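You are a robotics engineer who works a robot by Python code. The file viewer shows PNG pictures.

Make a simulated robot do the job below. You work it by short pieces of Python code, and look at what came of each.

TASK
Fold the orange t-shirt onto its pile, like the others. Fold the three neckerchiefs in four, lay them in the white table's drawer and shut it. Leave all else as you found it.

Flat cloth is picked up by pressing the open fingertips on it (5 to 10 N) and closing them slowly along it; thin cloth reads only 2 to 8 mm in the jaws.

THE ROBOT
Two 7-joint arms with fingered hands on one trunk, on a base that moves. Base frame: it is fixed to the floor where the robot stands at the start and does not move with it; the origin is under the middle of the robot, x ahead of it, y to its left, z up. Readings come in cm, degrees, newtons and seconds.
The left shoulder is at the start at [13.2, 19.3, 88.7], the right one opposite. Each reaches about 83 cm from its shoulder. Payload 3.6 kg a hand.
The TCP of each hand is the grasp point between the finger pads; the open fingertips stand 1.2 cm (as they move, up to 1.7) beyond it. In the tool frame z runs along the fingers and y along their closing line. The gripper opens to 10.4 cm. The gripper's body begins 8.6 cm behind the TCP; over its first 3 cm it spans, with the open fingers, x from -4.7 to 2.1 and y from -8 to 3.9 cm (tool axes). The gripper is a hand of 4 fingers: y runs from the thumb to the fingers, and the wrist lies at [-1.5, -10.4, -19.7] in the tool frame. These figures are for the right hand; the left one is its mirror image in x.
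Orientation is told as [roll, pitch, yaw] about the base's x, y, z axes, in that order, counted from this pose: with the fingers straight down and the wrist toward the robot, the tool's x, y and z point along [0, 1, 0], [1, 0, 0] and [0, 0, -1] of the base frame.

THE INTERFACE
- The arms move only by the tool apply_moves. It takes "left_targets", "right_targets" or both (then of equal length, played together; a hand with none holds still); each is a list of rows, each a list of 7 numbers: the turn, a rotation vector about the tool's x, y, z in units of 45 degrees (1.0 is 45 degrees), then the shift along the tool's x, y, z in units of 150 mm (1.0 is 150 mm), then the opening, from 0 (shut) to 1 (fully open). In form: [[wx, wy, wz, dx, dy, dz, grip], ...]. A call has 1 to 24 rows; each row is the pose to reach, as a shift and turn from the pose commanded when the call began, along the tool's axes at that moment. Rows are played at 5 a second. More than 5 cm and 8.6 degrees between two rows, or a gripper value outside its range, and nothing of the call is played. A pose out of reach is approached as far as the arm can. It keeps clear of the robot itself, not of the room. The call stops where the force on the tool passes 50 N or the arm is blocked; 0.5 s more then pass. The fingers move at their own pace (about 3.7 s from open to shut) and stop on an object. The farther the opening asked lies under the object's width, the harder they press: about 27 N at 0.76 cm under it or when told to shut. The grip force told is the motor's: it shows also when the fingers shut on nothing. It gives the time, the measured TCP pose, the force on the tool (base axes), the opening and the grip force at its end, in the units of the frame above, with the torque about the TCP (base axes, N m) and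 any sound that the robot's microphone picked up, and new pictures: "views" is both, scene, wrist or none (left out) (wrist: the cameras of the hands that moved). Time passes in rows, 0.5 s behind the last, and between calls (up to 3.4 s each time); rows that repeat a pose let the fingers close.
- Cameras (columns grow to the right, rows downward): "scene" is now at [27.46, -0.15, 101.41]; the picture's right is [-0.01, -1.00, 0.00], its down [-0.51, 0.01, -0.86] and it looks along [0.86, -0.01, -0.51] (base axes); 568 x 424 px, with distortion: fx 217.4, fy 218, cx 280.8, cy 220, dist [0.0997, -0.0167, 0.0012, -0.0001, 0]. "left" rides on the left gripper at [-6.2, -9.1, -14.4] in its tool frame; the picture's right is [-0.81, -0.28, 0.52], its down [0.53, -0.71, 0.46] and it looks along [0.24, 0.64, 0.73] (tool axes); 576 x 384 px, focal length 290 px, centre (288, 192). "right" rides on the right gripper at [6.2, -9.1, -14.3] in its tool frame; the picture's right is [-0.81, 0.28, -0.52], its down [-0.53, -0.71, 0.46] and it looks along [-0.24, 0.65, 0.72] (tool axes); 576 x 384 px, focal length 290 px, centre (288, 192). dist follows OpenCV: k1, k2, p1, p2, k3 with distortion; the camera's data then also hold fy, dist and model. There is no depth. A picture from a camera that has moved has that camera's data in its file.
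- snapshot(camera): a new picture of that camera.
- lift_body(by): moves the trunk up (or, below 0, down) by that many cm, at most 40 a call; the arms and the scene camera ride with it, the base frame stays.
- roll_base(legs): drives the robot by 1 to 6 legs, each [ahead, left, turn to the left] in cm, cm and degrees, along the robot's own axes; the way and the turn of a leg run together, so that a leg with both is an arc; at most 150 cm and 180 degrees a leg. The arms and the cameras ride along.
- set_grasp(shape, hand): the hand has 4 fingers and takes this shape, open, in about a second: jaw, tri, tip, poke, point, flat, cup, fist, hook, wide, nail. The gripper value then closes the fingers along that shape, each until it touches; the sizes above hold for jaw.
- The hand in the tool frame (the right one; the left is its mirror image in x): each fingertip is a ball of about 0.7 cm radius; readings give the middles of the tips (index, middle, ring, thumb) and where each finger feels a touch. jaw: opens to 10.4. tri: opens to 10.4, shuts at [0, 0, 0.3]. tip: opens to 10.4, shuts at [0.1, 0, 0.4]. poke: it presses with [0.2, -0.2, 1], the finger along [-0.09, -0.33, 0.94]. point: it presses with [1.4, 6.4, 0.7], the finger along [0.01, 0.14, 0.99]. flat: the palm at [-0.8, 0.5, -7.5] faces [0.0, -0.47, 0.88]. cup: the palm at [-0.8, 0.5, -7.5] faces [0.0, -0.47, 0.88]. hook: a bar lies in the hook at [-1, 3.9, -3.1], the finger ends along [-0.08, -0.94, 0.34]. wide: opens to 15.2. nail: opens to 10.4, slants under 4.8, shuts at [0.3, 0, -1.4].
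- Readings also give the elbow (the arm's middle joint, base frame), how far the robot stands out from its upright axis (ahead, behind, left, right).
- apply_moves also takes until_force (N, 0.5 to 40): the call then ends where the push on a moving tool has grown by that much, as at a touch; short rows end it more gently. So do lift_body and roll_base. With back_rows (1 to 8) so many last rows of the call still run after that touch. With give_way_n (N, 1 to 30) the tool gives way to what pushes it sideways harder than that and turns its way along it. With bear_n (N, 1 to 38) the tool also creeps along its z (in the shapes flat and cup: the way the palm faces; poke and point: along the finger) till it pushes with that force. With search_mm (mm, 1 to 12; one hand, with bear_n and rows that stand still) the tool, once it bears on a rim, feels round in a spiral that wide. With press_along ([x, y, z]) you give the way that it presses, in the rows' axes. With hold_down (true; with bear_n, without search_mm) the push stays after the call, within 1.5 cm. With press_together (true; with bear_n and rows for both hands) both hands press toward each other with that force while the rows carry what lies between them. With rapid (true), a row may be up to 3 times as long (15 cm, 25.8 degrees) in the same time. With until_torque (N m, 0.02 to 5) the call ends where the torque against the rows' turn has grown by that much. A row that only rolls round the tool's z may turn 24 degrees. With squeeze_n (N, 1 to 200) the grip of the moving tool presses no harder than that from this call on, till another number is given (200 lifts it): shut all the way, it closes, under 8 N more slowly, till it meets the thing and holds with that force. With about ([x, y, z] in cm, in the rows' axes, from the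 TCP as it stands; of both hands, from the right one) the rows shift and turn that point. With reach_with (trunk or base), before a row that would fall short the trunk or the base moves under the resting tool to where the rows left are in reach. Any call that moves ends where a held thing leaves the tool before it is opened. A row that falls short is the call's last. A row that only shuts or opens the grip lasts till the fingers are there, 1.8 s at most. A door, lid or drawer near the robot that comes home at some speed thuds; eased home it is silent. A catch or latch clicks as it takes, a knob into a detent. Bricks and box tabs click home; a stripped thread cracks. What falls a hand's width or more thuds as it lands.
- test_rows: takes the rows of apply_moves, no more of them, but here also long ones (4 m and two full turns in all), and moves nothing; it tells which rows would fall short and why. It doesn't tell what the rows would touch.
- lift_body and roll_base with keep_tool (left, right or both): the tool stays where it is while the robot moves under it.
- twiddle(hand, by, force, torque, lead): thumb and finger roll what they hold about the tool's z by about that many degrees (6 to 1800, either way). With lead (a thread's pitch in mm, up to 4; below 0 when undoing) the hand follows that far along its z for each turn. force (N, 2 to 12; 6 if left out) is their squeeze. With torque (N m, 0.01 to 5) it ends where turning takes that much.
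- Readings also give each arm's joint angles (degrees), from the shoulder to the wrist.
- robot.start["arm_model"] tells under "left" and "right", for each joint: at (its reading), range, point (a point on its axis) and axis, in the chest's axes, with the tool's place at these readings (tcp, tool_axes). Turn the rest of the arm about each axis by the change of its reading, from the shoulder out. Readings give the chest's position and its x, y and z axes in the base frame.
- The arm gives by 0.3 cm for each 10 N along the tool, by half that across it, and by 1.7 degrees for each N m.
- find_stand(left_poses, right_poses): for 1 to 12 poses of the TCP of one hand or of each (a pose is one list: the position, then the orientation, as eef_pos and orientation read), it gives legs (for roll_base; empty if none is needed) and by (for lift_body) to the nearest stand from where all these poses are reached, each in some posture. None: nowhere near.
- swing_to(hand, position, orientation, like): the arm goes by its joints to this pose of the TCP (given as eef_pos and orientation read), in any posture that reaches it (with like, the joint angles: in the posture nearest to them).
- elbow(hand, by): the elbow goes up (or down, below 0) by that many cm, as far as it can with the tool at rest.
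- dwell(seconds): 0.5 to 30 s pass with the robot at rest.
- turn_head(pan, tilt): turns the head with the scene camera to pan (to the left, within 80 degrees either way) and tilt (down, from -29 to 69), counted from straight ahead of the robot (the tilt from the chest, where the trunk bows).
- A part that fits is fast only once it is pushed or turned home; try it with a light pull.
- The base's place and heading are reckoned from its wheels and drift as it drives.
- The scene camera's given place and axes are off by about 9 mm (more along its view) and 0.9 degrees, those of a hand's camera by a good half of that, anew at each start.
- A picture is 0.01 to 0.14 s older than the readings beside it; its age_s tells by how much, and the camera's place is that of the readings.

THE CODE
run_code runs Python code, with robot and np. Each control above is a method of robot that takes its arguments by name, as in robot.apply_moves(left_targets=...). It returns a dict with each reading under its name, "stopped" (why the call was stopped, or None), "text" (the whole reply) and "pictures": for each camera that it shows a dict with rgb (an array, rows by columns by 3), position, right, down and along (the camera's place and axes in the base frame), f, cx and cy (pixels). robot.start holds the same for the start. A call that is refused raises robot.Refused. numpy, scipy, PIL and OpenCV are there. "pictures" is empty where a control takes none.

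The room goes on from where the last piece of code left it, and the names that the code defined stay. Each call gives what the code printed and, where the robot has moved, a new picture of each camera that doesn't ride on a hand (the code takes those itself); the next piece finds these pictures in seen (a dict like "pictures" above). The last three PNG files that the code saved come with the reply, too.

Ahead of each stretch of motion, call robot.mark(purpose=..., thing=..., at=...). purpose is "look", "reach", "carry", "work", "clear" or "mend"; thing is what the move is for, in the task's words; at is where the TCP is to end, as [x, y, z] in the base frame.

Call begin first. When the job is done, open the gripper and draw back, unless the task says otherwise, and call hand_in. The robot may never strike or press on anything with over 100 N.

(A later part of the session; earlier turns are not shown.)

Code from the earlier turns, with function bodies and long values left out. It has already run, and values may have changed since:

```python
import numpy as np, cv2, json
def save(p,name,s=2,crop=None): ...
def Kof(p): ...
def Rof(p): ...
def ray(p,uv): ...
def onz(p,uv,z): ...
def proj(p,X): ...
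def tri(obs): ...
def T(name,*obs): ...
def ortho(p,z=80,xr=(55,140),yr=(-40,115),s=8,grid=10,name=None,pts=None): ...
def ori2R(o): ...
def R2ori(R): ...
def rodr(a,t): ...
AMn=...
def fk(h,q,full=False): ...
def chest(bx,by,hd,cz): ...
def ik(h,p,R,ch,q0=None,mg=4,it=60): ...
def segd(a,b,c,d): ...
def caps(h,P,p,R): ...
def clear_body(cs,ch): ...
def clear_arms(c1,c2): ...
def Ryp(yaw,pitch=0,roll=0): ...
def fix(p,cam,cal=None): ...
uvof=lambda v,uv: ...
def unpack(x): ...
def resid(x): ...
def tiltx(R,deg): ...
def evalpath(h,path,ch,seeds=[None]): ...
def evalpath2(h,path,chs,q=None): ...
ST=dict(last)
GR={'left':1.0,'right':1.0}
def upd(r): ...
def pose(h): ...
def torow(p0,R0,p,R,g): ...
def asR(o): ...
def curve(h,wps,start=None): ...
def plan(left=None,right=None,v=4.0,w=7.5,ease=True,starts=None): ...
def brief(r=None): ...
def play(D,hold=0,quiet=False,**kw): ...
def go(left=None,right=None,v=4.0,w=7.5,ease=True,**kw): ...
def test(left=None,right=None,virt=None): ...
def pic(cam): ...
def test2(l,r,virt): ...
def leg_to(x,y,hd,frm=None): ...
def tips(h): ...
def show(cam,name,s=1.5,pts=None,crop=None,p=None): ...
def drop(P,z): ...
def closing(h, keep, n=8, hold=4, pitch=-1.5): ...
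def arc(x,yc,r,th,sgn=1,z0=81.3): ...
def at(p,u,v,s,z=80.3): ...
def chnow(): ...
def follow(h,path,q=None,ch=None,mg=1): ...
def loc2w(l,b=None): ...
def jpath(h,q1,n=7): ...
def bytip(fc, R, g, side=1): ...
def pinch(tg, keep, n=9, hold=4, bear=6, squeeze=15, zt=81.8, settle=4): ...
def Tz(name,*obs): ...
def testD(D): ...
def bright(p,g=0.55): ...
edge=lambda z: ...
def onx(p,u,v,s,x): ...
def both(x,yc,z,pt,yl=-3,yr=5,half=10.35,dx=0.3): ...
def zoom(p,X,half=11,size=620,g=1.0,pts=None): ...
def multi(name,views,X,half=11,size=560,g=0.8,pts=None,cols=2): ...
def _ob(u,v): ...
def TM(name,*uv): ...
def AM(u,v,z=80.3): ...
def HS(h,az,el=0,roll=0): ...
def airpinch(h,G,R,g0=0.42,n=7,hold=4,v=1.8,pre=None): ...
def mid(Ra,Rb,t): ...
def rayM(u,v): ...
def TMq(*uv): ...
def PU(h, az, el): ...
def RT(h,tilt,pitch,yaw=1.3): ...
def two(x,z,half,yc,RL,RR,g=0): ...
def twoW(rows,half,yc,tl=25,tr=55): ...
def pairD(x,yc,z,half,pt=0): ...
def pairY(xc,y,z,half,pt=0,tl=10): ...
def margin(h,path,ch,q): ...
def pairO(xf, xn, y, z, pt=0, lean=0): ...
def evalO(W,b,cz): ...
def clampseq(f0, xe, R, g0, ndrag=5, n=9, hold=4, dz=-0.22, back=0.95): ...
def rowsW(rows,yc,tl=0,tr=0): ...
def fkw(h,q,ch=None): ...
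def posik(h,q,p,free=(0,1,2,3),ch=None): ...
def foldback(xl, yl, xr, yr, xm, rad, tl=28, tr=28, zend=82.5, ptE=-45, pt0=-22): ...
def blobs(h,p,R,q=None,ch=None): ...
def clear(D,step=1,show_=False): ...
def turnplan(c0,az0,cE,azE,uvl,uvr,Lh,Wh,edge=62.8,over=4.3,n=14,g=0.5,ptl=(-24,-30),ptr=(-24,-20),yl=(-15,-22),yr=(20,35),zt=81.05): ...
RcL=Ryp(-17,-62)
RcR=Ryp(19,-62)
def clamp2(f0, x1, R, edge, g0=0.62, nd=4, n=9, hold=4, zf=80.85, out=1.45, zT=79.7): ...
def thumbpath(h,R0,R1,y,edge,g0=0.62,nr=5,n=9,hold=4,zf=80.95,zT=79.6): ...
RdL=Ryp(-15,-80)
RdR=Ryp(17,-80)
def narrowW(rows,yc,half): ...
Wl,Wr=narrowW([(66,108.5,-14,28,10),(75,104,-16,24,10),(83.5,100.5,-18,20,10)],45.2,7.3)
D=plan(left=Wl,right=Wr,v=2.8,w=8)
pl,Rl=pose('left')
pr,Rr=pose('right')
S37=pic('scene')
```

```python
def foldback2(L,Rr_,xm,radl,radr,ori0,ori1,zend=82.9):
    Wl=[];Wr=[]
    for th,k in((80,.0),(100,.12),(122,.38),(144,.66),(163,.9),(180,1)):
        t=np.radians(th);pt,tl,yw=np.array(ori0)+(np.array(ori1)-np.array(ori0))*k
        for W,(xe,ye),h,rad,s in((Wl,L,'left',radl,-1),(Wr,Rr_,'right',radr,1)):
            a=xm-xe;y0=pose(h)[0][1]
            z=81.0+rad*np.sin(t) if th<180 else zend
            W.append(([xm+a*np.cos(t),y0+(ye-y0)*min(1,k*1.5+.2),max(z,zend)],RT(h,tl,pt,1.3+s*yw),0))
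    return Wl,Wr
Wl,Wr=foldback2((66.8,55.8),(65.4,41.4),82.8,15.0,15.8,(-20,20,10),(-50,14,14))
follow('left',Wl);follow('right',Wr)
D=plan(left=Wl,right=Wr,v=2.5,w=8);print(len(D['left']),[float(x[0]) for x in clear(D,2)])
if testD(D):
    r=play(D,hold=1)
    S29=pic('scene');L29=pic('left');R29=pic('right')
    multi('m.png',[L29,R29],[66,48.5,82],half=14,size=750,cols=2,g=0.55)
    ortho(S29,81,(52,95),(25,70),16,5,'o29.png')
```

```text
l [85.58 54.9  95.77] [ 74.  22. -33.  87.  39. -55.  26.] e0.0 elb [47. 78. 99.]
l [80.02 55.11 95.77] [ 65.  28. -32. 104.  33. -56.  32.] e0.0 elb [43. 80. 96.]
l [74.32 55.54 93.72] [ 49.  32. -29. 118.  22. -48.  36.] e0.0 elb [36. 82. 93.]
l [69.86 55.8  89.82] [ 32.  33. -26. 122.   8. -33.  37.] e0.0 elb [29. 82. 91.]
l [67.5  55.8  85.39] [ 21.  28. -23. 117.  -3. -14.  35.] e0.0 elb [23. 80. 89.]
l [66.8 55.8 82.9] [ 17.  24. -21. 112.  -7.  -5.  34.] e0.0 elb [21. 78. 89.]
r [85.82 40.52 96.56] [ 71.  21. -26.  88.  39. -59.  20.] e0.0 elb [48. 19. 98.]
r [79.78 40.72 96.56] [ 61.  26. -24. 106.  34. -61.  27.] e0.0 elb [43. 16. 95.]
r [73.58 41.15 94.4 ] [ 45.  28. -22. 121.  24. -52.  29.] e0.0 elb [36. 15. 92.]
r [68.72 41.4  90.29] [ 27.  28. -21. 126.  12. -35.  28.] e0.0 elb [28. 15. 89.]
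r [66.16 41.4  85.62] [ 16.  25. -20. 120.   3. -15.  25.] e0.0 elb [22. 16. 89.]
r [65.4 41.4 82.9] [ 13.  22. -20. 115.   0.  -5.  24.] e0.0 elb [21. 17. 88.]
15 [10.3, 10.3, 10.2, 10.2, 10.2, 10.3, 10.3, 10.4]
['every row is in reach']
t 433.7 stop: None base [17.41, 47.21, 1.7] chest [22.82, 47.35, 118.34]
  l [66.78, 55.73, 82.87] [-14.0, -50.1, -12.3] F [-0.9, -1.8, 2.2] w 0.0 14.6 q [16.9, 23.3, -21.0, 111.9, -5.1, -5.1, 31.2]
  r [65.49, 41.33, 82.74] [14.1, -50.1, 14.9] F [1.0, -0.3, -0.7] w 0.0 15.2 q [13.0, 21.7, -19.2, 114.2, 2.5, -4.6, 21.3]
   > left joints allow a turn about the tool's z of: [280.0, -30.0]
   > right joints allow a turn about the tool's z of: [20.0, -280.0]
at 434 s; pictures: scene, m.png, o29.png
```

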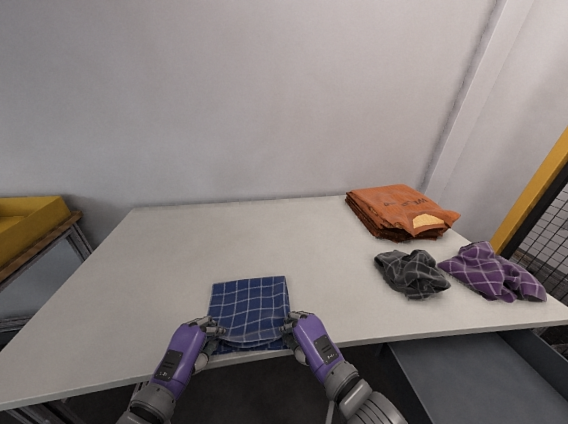

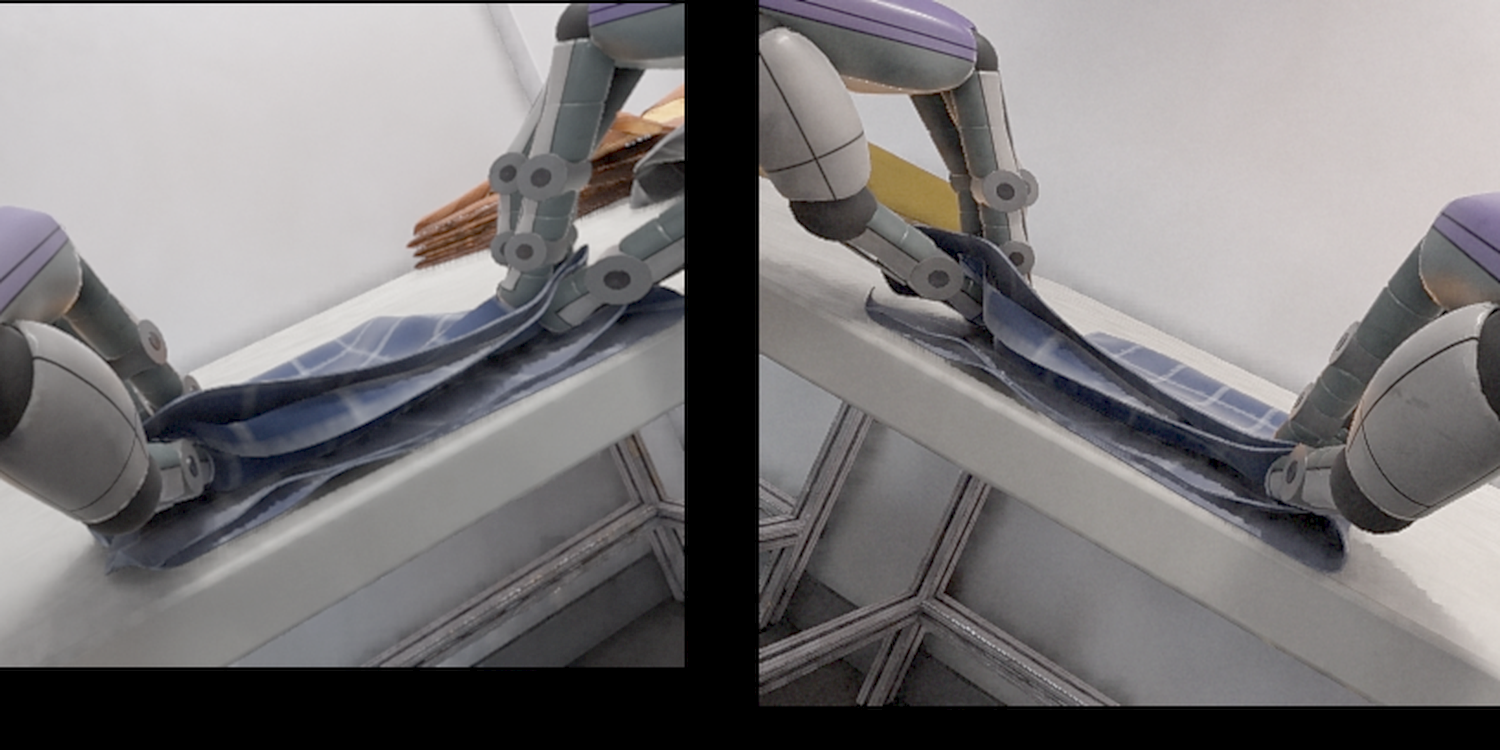

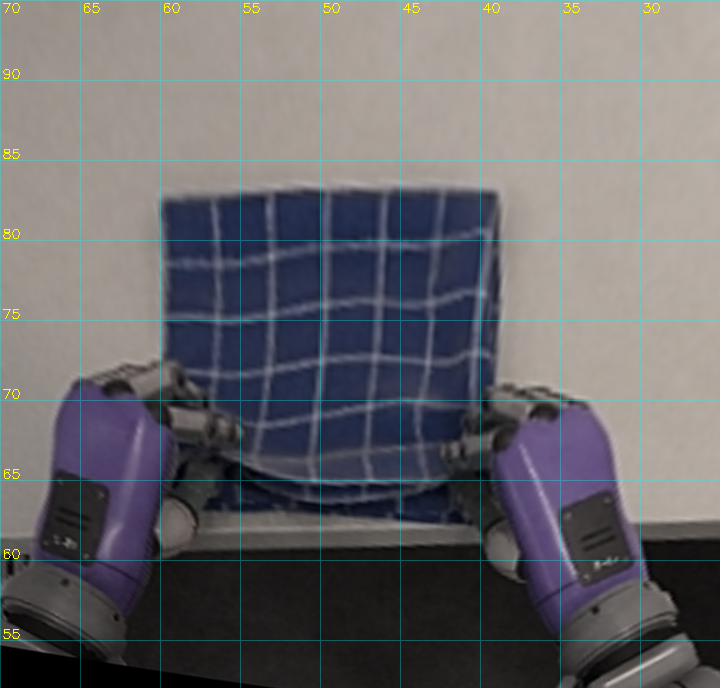

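```python
robot.mark(purpose='reach',thing='blue neckerchief (folded, all four layers)',at=[61,56.3,80.5])
pl,Rl=pose('left');pr,Rr=pose('right')
D={h:[(p,R,0.1),(p,R,0.2),(p,R,0.24)] for h,p,R in(('left',pl,Rl),('right',pr,Rr))}
fL=np.array([66.3,56.0,81.5]);fR=np.array([66.0,41.8,81.5])
Wl=[(pl+[-3.6,1.2,0.6],Rl,0.26),(bytip([62.5,56.6,85],RcL,0.5),RcL,0.5),(bytip([64.3,56.2,83],RcL,0.62),RcL,0.62)]
Wr=[(pr+[-3.2,-1.2,0.6],Rr,0.26),(bytip([62.3,41.2,85],RcR,0.5),RcR,0.5),(bytip([64.3,41.6,83],RcR,0.62),RcR,0.62)]
GR['left']=GR['right']=0.24
D2=plan(left=Wl,right=Wr,v=1.3,w=5)
for h in D: D[h]+=D2[h]
print(np.array([(p+R@[0,-(g*5.2+.72),.3]) for p,R,g in D['left']]).round(1).tolist())
```

```text
[[66.2, 55.8, 81.7], [65.9, 55.9, 81.3], [65.7, 55.9, 81.2], [65.2, 56.1, 81.3], [64.0, 56.5, 81.6], [62.8, 56.9, 81.7], [61.7, 57.2, 81.5], [60.6, 57.3, 80.9], [59.8, 57.4, 80.1], [59.4, 57.5, 79.1], [59.7, 57.5, 77.8], [60.3, 57.4, 76.6], [60.7, 57.3, 76.1]]
at 434 s; pictures: none, as the robot has not moved
```

```python
D3=plan(left=[(bytip(fL,RcL,0.62),RcL,0.62)],right=[(bytip(fR,RcR,0.62),RcR,0.62)],v=1.3,starts={h:D[h][-1][:2] for h in D})
for h in D: D[h]+=[(a,b,0.62) for a,b,g in D3[h]]
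if testD(D):
    r=play(D,quiet=True)
    S39=pic('scene');ortho(S39,81,(52,95),(25,70),16,5,'o29.png')
    L39=pic('left');R39=pic('right');multi('m.png',[L39,R39],[63,48.5,80],half=14,size=750,cols=2,g=0.55);brief(r)
```

```text
['every row is in reach']
t 438.5 stop: None base [17.41, 47.21, 1.7] chest [22.81, 47.36, 118.33]
  l [64.17, 56.63, 78.29] [-0.6, -61.9, -16.8] F [-1.2, -1.5, 2.2] w 6.38 0.0 q [7.9, 7.0, -11.1, 98.6, -14.9, 21.9, 17.7]
  r [63.96, 41.1, 78.3] [-0.1, -62.3, 19.3] F [0.6, -0.3, -0.5] w 6.26 0.0 q [7.0, 6.6, -13.1, 99.0, -7.5, 22.1, 8.8]
   > left joints allow a turn about the tool's z of: [90.0, -10.0]
   > right joints allow a turn about the tool's z of: [10.0, -280.0]
at 439 s; pictures: scene, o29.png, m.png
```

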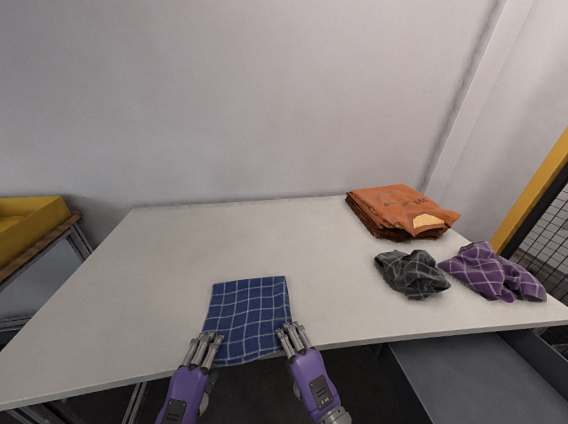

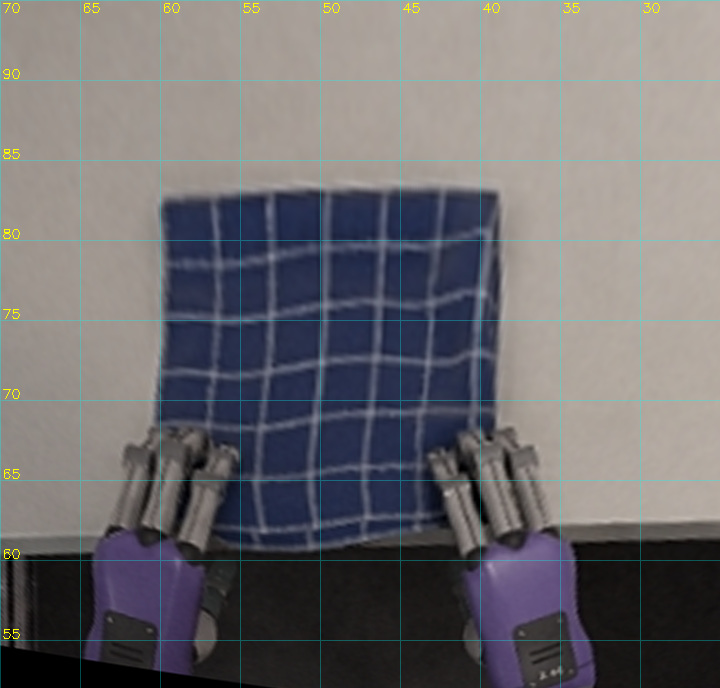

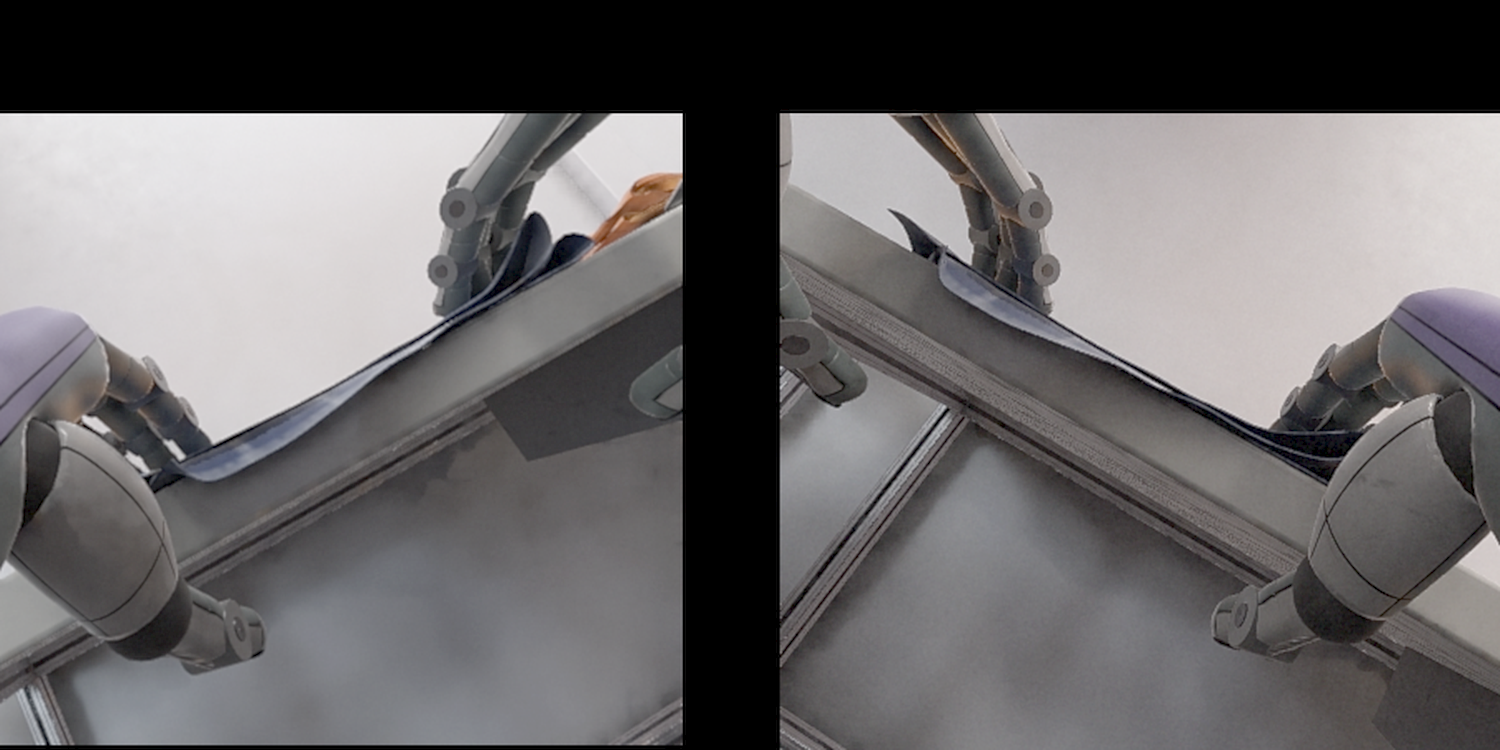

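```python
F0={h:np.array(ST[h+'_force']) for h in('left','right')}
D={}
for h,f,R0,R1,dx in(('left',fL,RcL,RdL,3.5),('right',fR,RcR,RdR,3.0)):
    D[h]=[(bytip(f,R0,0.62),R0,0.62)]*3
    for t in(.12,.35,.6,.85,1,1):
        Rm=mid(R0,R1,t*0.6);D[h].append((bytip(f-[dx*t,0,0],Rm,0.62),Rm,0.62))
dn=(RcL.T@np.array([0,0,-1.])).round(3).tolist()
r=play(D,bear_n=3.5,press_along=dn)
for h in F0: print(h,(np.array(ST[h+'_force'])-F0[h]).round(1),tips(h).round(2).tolist())
S39=pic('scene');ortho(S39,81,(52,95),(25,70),16,5,'o29.png')
L39=pic('left');R39=pic('right');multi('m.png',[L39,R39],[63,48.5,80],half=14,size=750,cols=2,g=0.55)
```

```text
t 440.8 stop: None base [17.41, 47.21, 1.7] chest [22.81, 47.36, 118.34]
  l [61.31, 56.43, 77.73] [0.6, -72.8, -16.4] F [-1.2, -1.6, 2.3] w 6.38 0.1 q [6.2, 1.8, -7.8, 89.0, -13.7, 43.2, 12.0]
  r [61.51, 41.4, 77.05] [-0.4, -73.0, 18.2] F [1.9, -0.7, 3.7] w 6.5 0.1 q [6.9, 2.6, -11.5, 86.8, -7.1, 44.1, 5.0]
   > left joints allow a turn about the tool's z of: [90.0, -10.0]
   > right joints allow a turn about the tool's z of: [10.0, -100.0]
left [ 0.  -0.1  0.1] [[62.64, 55.45, 81.29], [63.03, 57.04, 81.38], [63.19, 58.71, 81.58], [60.52, 56.72, 73.79]]
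right [ 1.3 -0.4  4.2] [[62.81, 42.47, 80.8], [63.19, 40.88, 80.79], [63.48, 39.03, 80.89], [60.63, 41.13, 73.21]]
at 441 s; pictures: scene, o29.png, m.png
```

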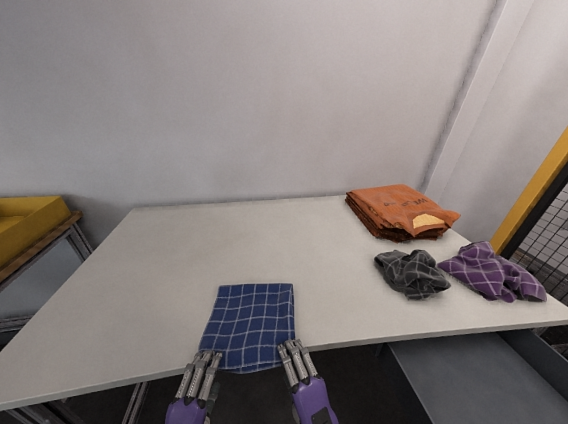

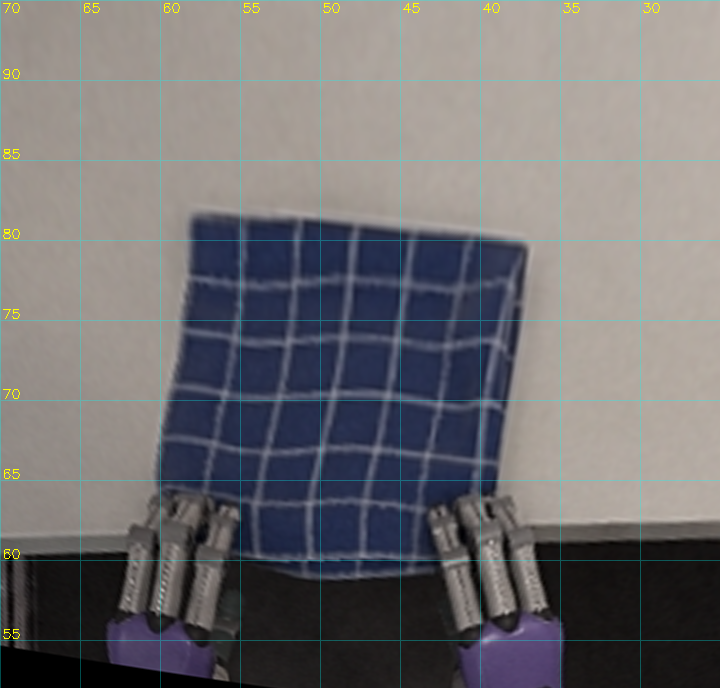

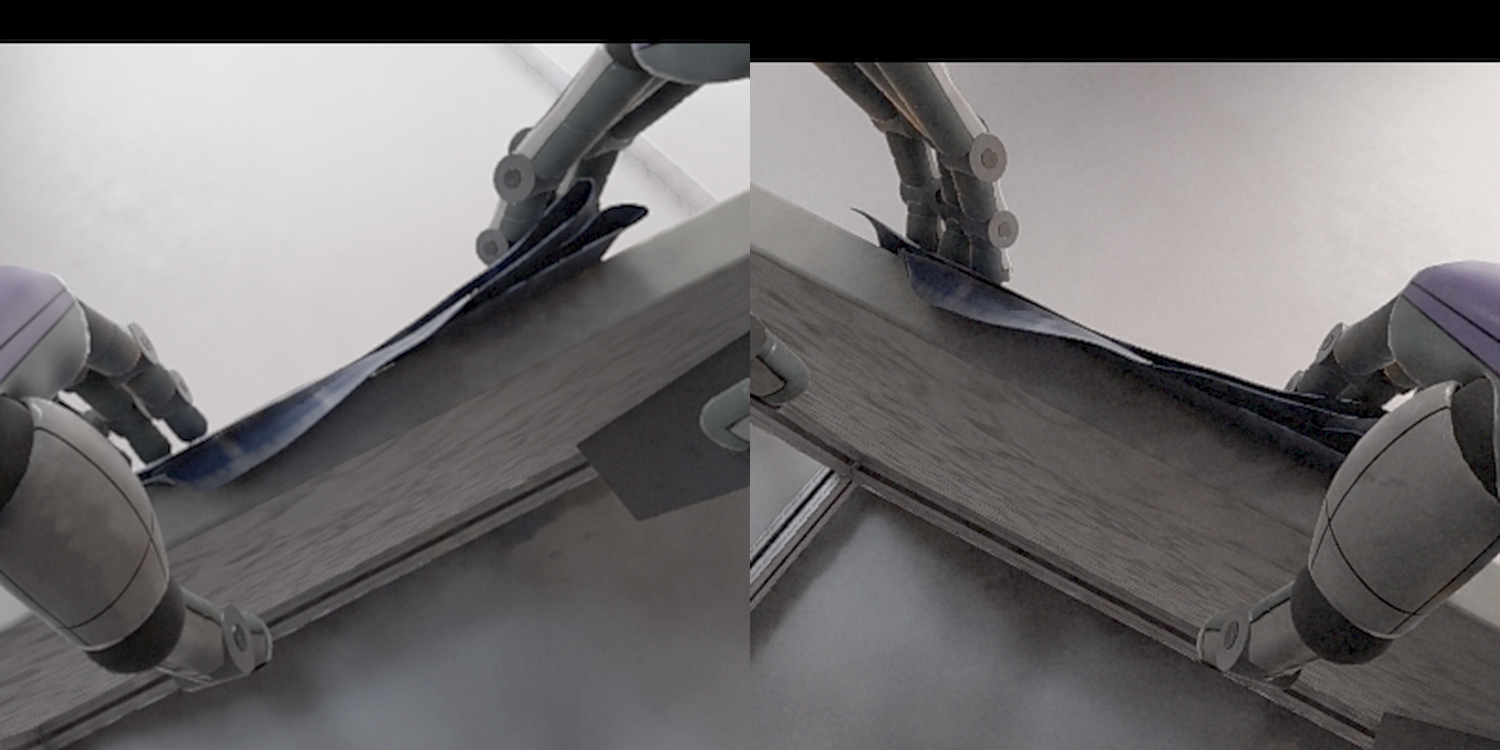

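```python
pl,Rl=pose('left')
seq=[(bytip(f,Rl,0.62),Rl,0.62) for f in([63.8,56,82.1],[65.3,56,82.0],[65.4,56,81.2],[65.4,56,80.85],[65.0,56,80.85],[64.2,56,80.85],[63.3,56,80.85],[62.8,56,80.85],[62.8,56,80.85])]
r=play({'left':seq});print(np.array(ST['left_force'])-F0['left'],tips('left').round(2).tolist())
S39=pic('scene');ortho(S39,81,(52,95),(25,70),16,5,'o29.png')
L39=pic('left');R39=pic('right');multi('m.png',[L39,R39],[63,48.5,80],half=14,size=750,cols=2,g=0.55)
```

```text
t 443.0 stop: None base [17.41, 47.21, 1.7] chest [22.8, 47.37, 118.34]
  l [61.3, 56.41, 77.27] [0.7, -72.8, -16.5] F [-0.8, -1.9, 3.1] w 6.54 0.0 q [6.6, 1.8, -7.9, 87.7, -13.4, 44.1, 11.6]
  r [61.51, 41.4, 77.15] [-0.4, -73.2, 18.2] F [1.7, -0.6, 5.4] w 6.36 0.0 q [6.9, 2.6, -11.5, 86.9, -7.1, 44.3, 5.0]
   > left joints allow a turn about the tool's z of: [100.0, -10.0]
[ 0.4 -0.4  0.9] [[62.65, 55.35, 81.06], [63.18, 57.11, 80.99], [63.18, 58.69, 81.12], [60.51, 56.7, 73.33]]
at 443 s; pictures: scene, o29.png, m.png
```

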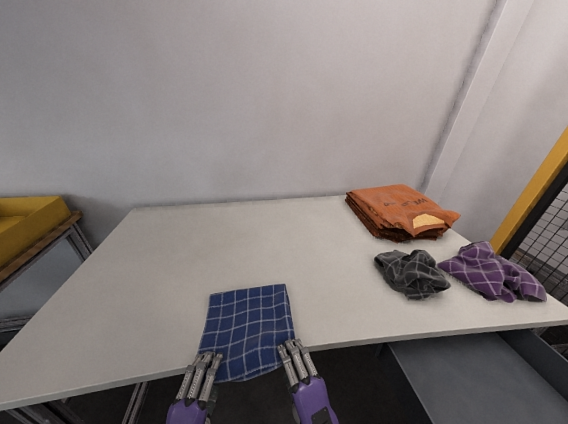

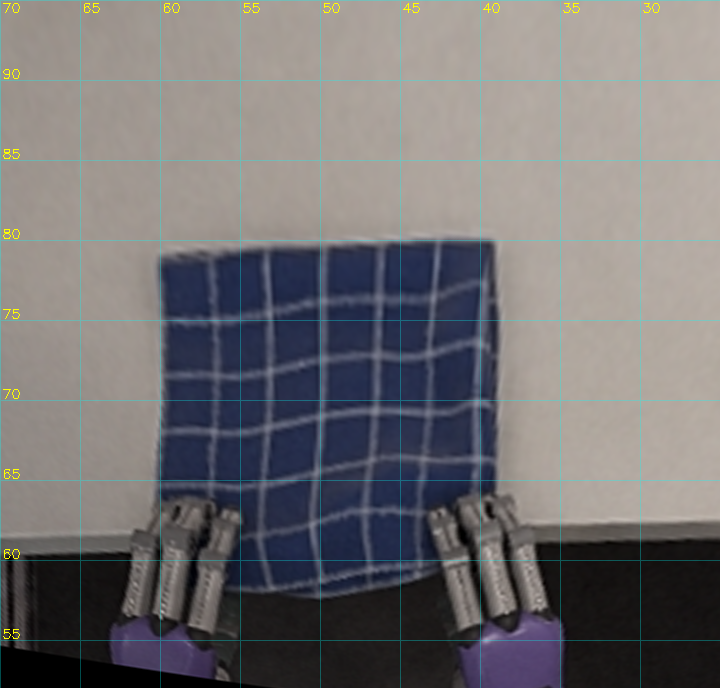

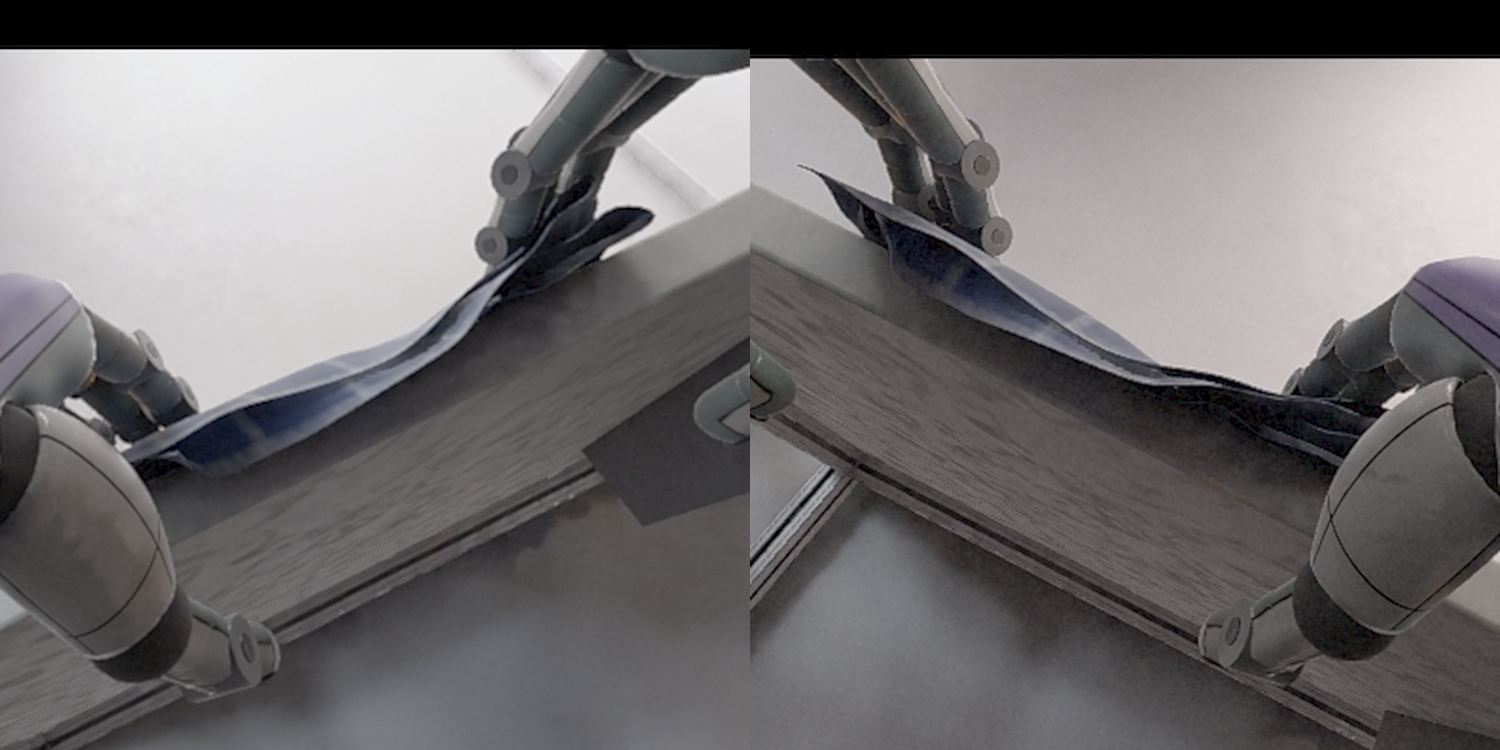

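```python
S=pic('scene'); L=pic('left'); R=pic('right')
show('scene','s.png',2,p=S); show('left','l.png',2,p=L); show('right','r.png',2,p=R)
print(pose('left'),pose('right'))
```

```text
(array([61.3 , 56.41, 77.27]), array([[ 0.27,  0.28,  0.92],
       [ 0.96, -0.08, -0.26],
       [ 0.  ,  0.96, -0.3 ]])) (array([61.51, 41.4 , 77.15]), array([[-0.31,  0.27,  0.91],
       [ 0.95,  0.09,  0.29],
       [-0.  ,  0.96, -0.29]]))
at 443 s; pictures: s.png, l.png, r.png
```

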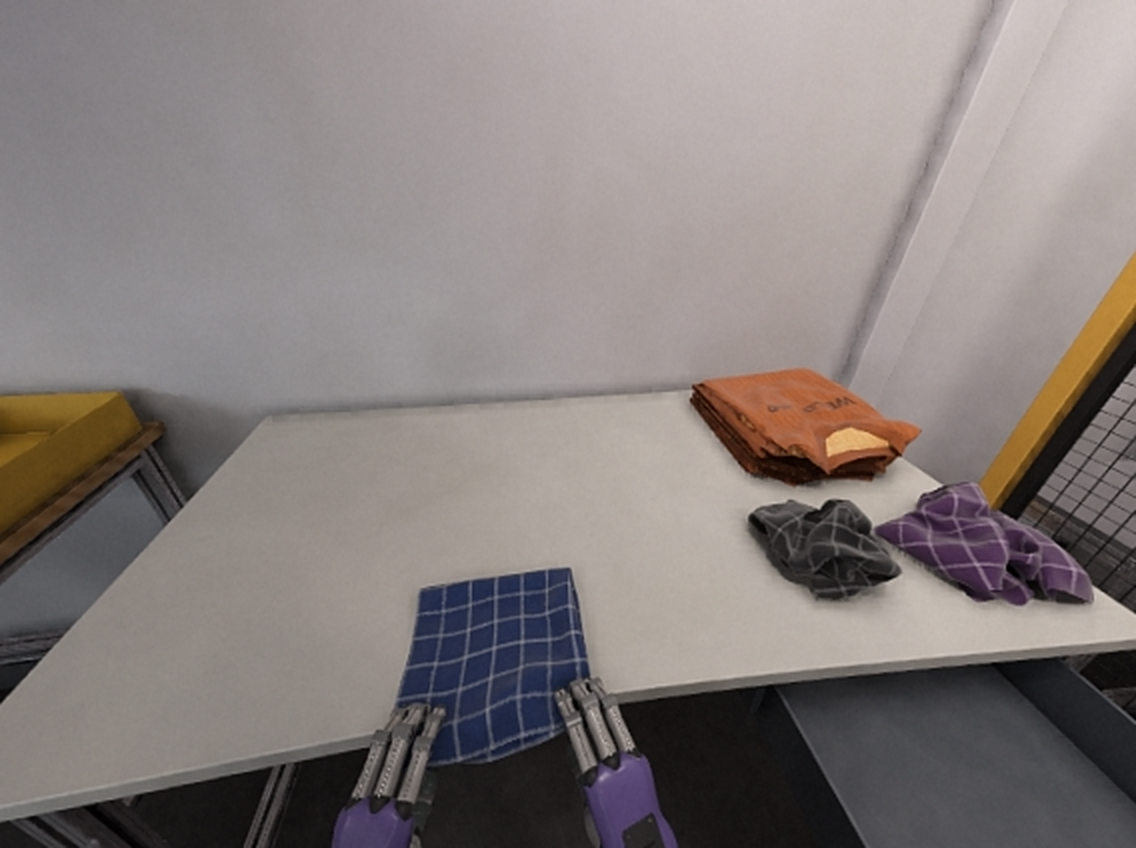

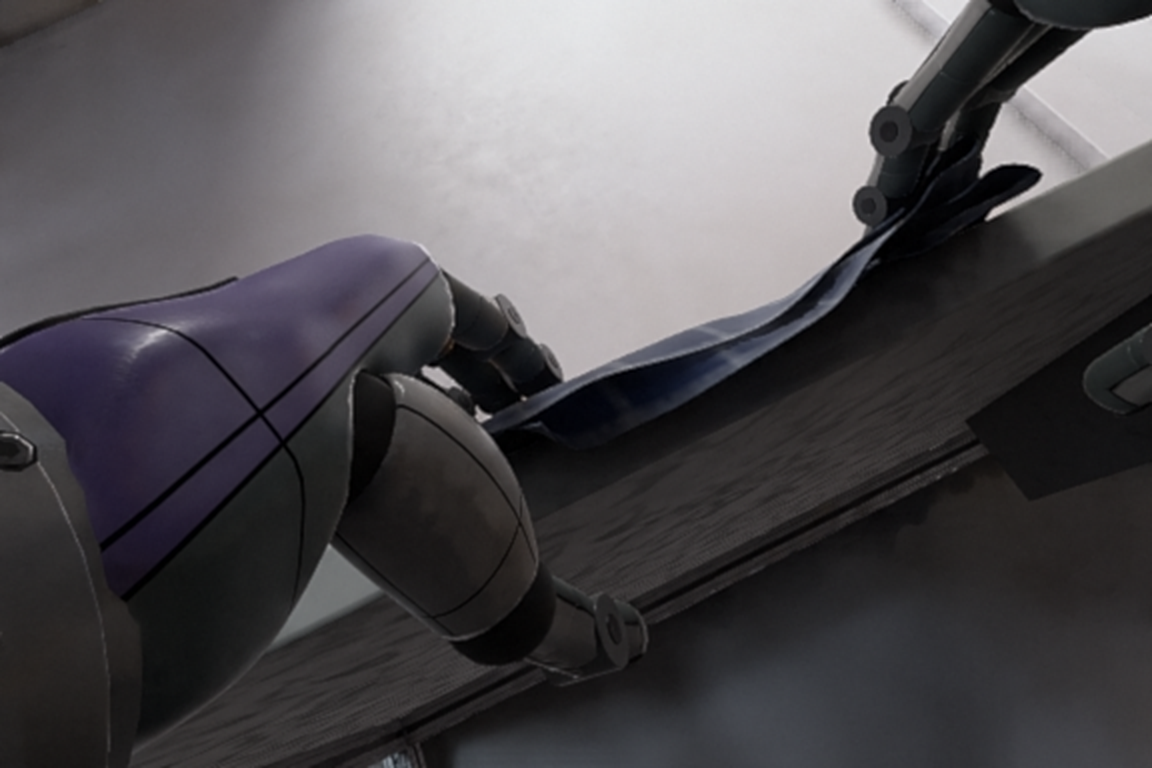

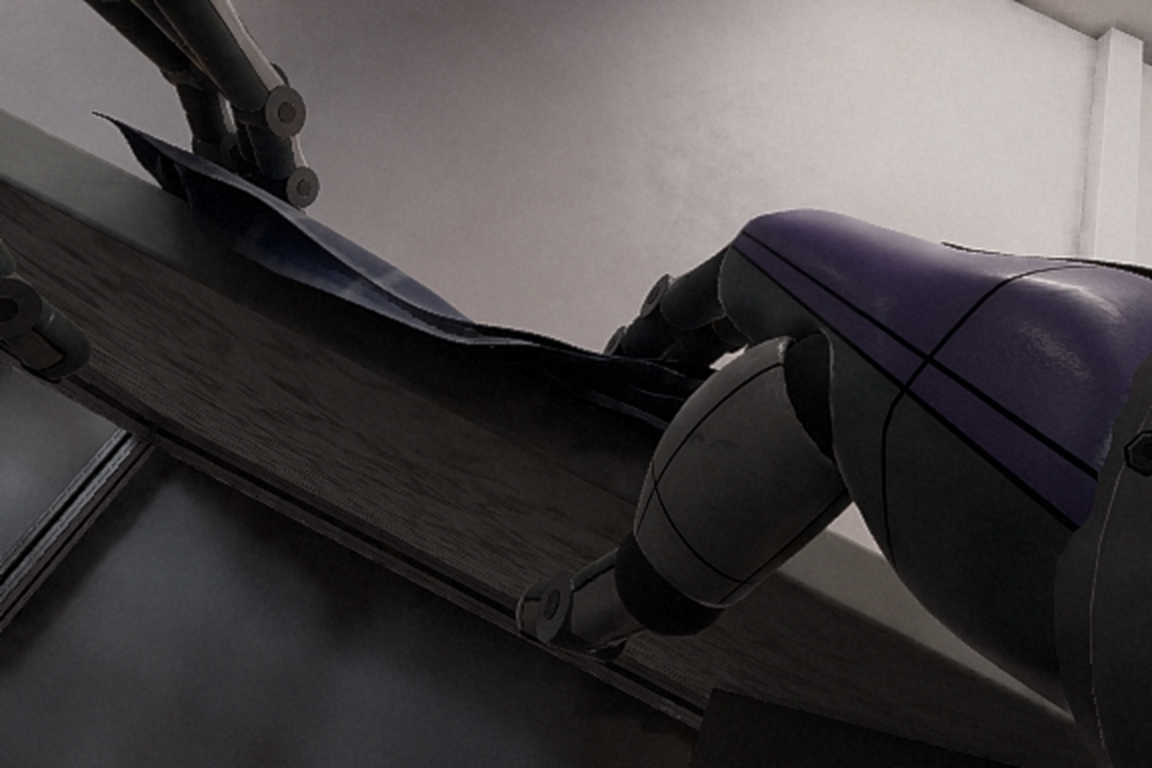

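```python
DL=thumbpath('left',pose('left')[1],RdL,56.3,62.1,nr=2)
for p,R,g in DL:
    print(p.round(1),round(g,2),'F',(p+R@np.array([0,g*5.2+.72,.4])).round(1),'T',(p+R@np.array([0,-(g*5.2+.72),.3])).round(1))
```

```text
[61.7 56.3 77.2] 0.62 F [62.9 56.  80.9] T [61.1 56.5 73.3]
[62.  56.2 77.1] 0.62 F [63.1 55.9 81. ] T [61.7 56.3 73.2]
[62.1 56.2 77.6] 0.55 F [63.  56.  81.1] T [61.7 56.3 74. ]
[62.  56.2 78.1] 0.48 F [62.9 56.  81.2] T [61.7 56.3 74.8]
[61.8 56.2 78.5] 0.41 F [62.7 56.  81.3] T [61.6 56.3 75.6]
[61.5 56.3 78.9] 0.34 F [62.3 56.  81.3] T [61.4 56.3 76.4]
[61.3 56.3 79.3] 0.28 F [62.1 56.1 81.3] T [61.3 56.3 77.1]
[61.2 56.3 79.6] 0.21 F [61.8 56.1 81.3] T [61.2 56.3 77.8]
[61.  56.3 79.9] 0.14 F [61.6 56.1 81.2] T [61.  56.3 78.4]
[60.8 56.3 80.1] 0.07 F [61.4 56.2 81.1] T [60.9 56.3 79. ]
[60.6 56.3 80.4] 0.0 F [61.1 56.2 81. ] T [60.8 56.3 79.6]
[60.6 56.3 80.4] 0.0 F [61.1 56.2 81. ] T [60.8 56.3 79.6]
[60.6 56.3 80.4] 0.0 F [61.1 56.2 81. ] T [60.8 56.3 79.6]
[60.6 56.3 80.4] 0.0 F [61.1 56.2 81. ] T [60.8 56.3 79.6]
[60.6 56.3 80.4] 0.0 F [61.1 56.2 81. ] T [60.8 56.3 79.6]
at 443 s; pictures: none, as the robot has not moved
```

```python
robot.mark(purpose='reach',thing='blue neckerchief',at=[60.8,48.9,80.4])
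DL=thumbpath('left',pose('left')[1],RdL,56.3,62.2,nr=2)
DR=thumbpath('right',pose('right')[1],RdR,41.5,62.55,nr=2)
r=play({'left':DL,'right':DR},squeeze_n=15)
print(tips('left').round(1),tips('right').round(1))
S=pic('scene'); L=pic('left'); R=pic('right')
show('scene','s.png',3,p=S,crop=(140,260,340,424)); show('left','l.png',2,p=L); show('right','r.png',2,p=R)
```

```text
t 446.8 stop: None base [17.4, 47.21, 1.7] chest [22.73, 47.36, 118.43]
  l [60.65, 56.35, 80.48] [1.4, -80.3, -16.3] F [-1.6, -1.8, 6.7] w 0.0 14.9 q [7.3, 6.2, -14.0, 88.4, -1.0, 50.0, 1.7]
  r [60.95, 41.43, 80.32] [-0.9, -79.6, 17.8] F [-0.5, -0.8, 4.1] w 0.0 14.9 q [6.6, 3.5, -13.5, 88.6, -2.8, 49.2, 0.9]
   > left_mean force: [-1.63, -1.55, 4.36]
   > right_mean force: [0.4, -0.93, 1.55]
   > left joints allow a turn about the tool's z of: [100.0, -20.0]
   > right joints allow a turn about the tool's z of: [10.0, -100.0]
[[61.2 55.9 80.9]
 [61.6 57.3 80.9]
 [61.5 59.  80.6]
 [61.1 56.4 79.4]] [[61.4 42.  80.6]
 [61.8 40.6 80.8]
 [61.9 38.8 80.5]
 [61.2 41.4 79.3]]
at 447 s; pictures: scene, s.png, l.png, r.png
```

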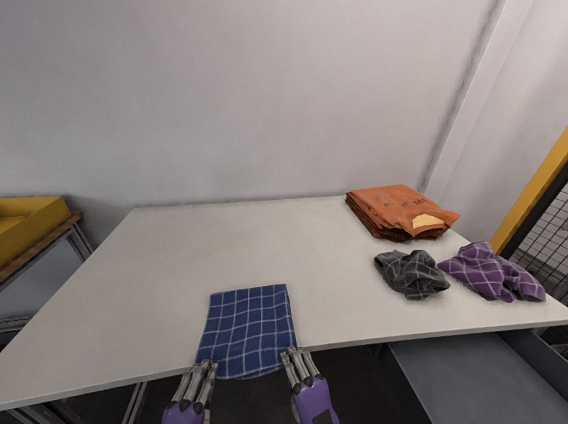

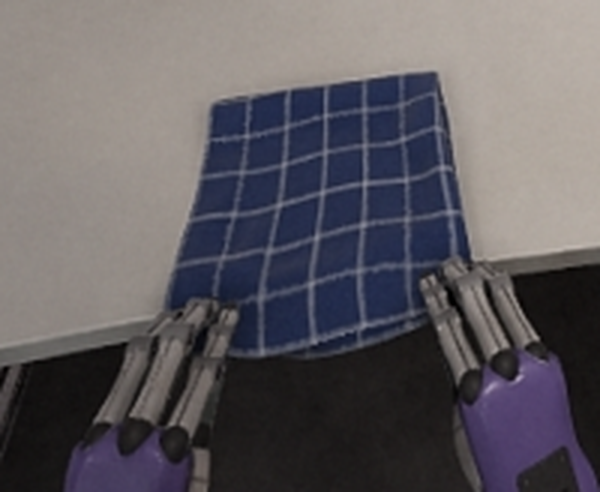

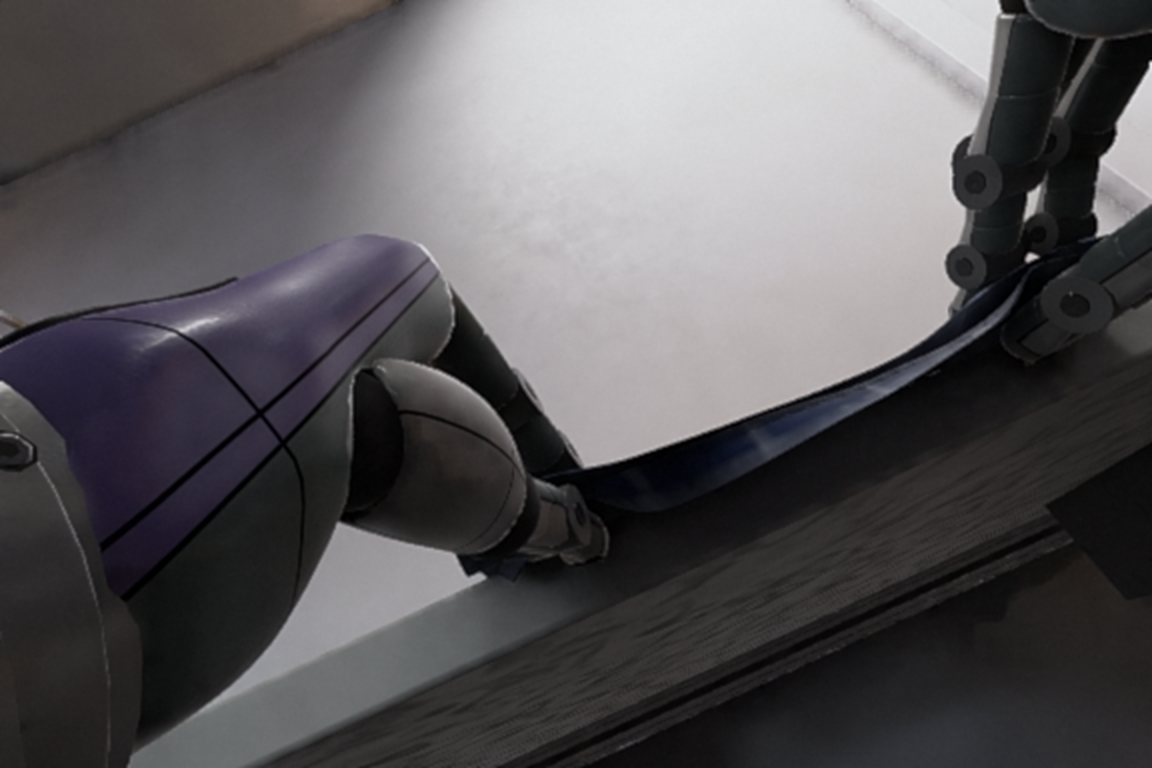

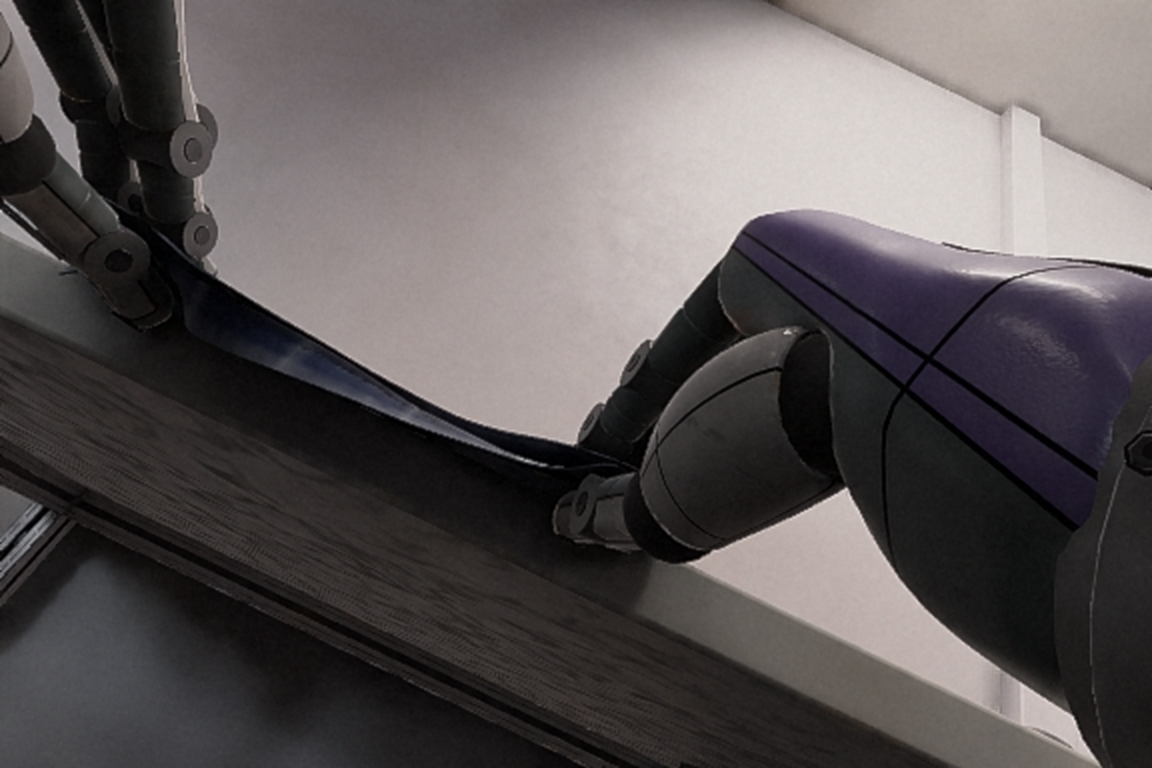

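```python
def inW(rows,yc,half,hd=1.3):
    Wl=[];Wr=[]
    for x,z,pt,tl,yw in rows:
        a=np.radians(hd);V=np.array([-np.sin(a),np.cos(a),0]);c=np.array([x,yc+(x-45)*np.tan(a),z])
        Wl.append((c+V*half,RT('left',tl,pt,hd-yw),0));Wr.append((c-V*half,RT('right',tl,pt,hd+yw),0))
    return Wl,Wr
rows=[(57,103,-45,8,14),(60.3,87,-35,12,10),(55,80.5,-25,14,7),(48,74,-15,15,4),(42,68.8,-5,15,2)]
qL=np.array(ST['left_joint angles']);qR=np.array(ST['right_joint angles'])
for st in [(0,20,-22),(2,22,-25),(0,12,-15),(-2,5,-8),(-3,-3,0),(4,28,-32)]:
  for cz in (118.4,110,104):
    ch=chest(*st,cz);Wl,Wr=inW(rows,-2,7.5)
    ml=margin('left',[(w[0],w[1]) for w in Wl],ch,qL);mr=margin('right',[(w[0],w[1]) for w in Wr],ch,qR)
    print(st,cz,'L %.0f e%.1f'%ml[:2],ml[2].round(0),'R %.0f e%.1f'%mr[:2],mr[2].round(0))
print([l for l in ST['text'].split('\n') if 'stands out' in l], AMn['left']['rg'])
```

```text
(0, 20, -22) 118.4 L 2 e0.0 [ 12. -21. -11. 103. -32. -47.  34.] R 45 e0.0 [ 65.  46. -73.  89.  48. -24.  28.]
(0, 20, -22) 110 L 2 e0.0 [ 16. -21. -18. 120. -32. -63.  31.] R 38 e0.0 [ 62.  50. -54. 106.  49. -41.  26.]
(0, 20, -22) 104 L 2 e0.0 [ 22. -21. -23. 130. -35. -76.  29.] R 28 e0.0 [ 62.  50. -41. 116.  51. -54.  27.]
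(2, 22, -25) 118.4 L 2 e0.0 [ 10. -21. -13. 104. -37. -47.  41.] R 40 e0.0 [ 71.  47. -82.  89.  53. -20.  27.]
(2, 22, -25) 110 L 2 e0.0 [ 14. -21. -21. 120. -37. -63.  36.] R 38 e0.0 [ 67.  52. -60. 106.  53. -38.  24.]
(2, 22, -25) 104 L 2 e0.0 [ 19. -21. -26. 130. -39. -76.  33.] R 28 e0.0 [ 66.  53. -46. 116.  55. -50.  25.]
(0, 12, -15) 118.4 L 2 e0.0 [  8. -21.  -5. 109. -17. -46.  15.] R 32 e0.0 [ 39.  38. -43. 100.  30. -39.  28.]
(0, 12, -15) 110 L 2 e0.0 [ 12. -21. -12. 126. -20. -62.  15.] R 27 e0.0 [ 41.  39. -32. 117.  32. -55.  29.]
(0, 12, -15) 104 L 2 e0.0 [ 17. -21. -17. 136. -24. -75.  15.] R 17 e0.0 [ 45.  38. -25. 127.  35. -67.  30.]
(-2, 5, -8) 118.4 L 14 e0.0 [ 12.  -9.  -7. 109.  -5. -51.  14.] R 28 e0.0 [ 29.  25. -29. 103.  19. -47.  26.]
(-2, 5, -8) 110 L 12 e0.0 [ 18.  -9. -11. 126.  -7. -68.  15.] R 23 e0.0 [ 33.  25. -23. 120.  21. -64.  26.]
(-2, 5, -8) 104 L 8 e0.0 [ 24.  -9. -14. 136.  -9. -81.  17.] R 14 e0.0 [ 38.  23. -19. 130.  22. -77.  27.]
(-3, -3, 0) 118.4 L 22 e0.0 [ 19.   9. -15. 107.   7. -52.  20.] R 24 e0.0 [ 21.   9. -18. 105.   7. -52.  21.]
(-3, -3, 0) 110 L 17 e0.0 [ 25.   9. -14. 123.   7. -69.  22.] R 19 e0.0 [ 27.   8. -16. 122.   7. -69.  21.]
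(-3, -3, 0) 104 L 10 e0.0 [ 31.   9. -14. 134.   7. -82.  23.] R 12 e0.0 [ 33.   7. -16. 132.   7. -82.  21.]
(4, 28, -32) 118.4 L 2 e0.0 [ 13. -21. -17. 100. -47. -52.  56.] R 18 e0.0 [ 102.   37. -129.   79.   55.    4.   48.]
(4, 28, -32) 110 L 2 e0.0 [ 17. -21. -24. 116. -45. -67.  48.] R 48 e0.0 [ 93.  52. -91.  96.  74. -24.  13.]
(4, 28, -32) 104 L 2 e0.0 [ 22. -21. -30. 126. -47. -79.  44.] R 37 e0.0 [ 83.  55. -65. 107.  70. -42.  14.]
['stands out: [45.0, 26.0, 28.0, 26.0]'] [[ -66.  170.]
 [ -23.  147.]
 [-147.  147.]
 [   2.  144.]
 [-164.  164.]
 [-115.  115.]
 [-172.  172.]]
at 447 s; pictures: none, as the robot has not moved
```

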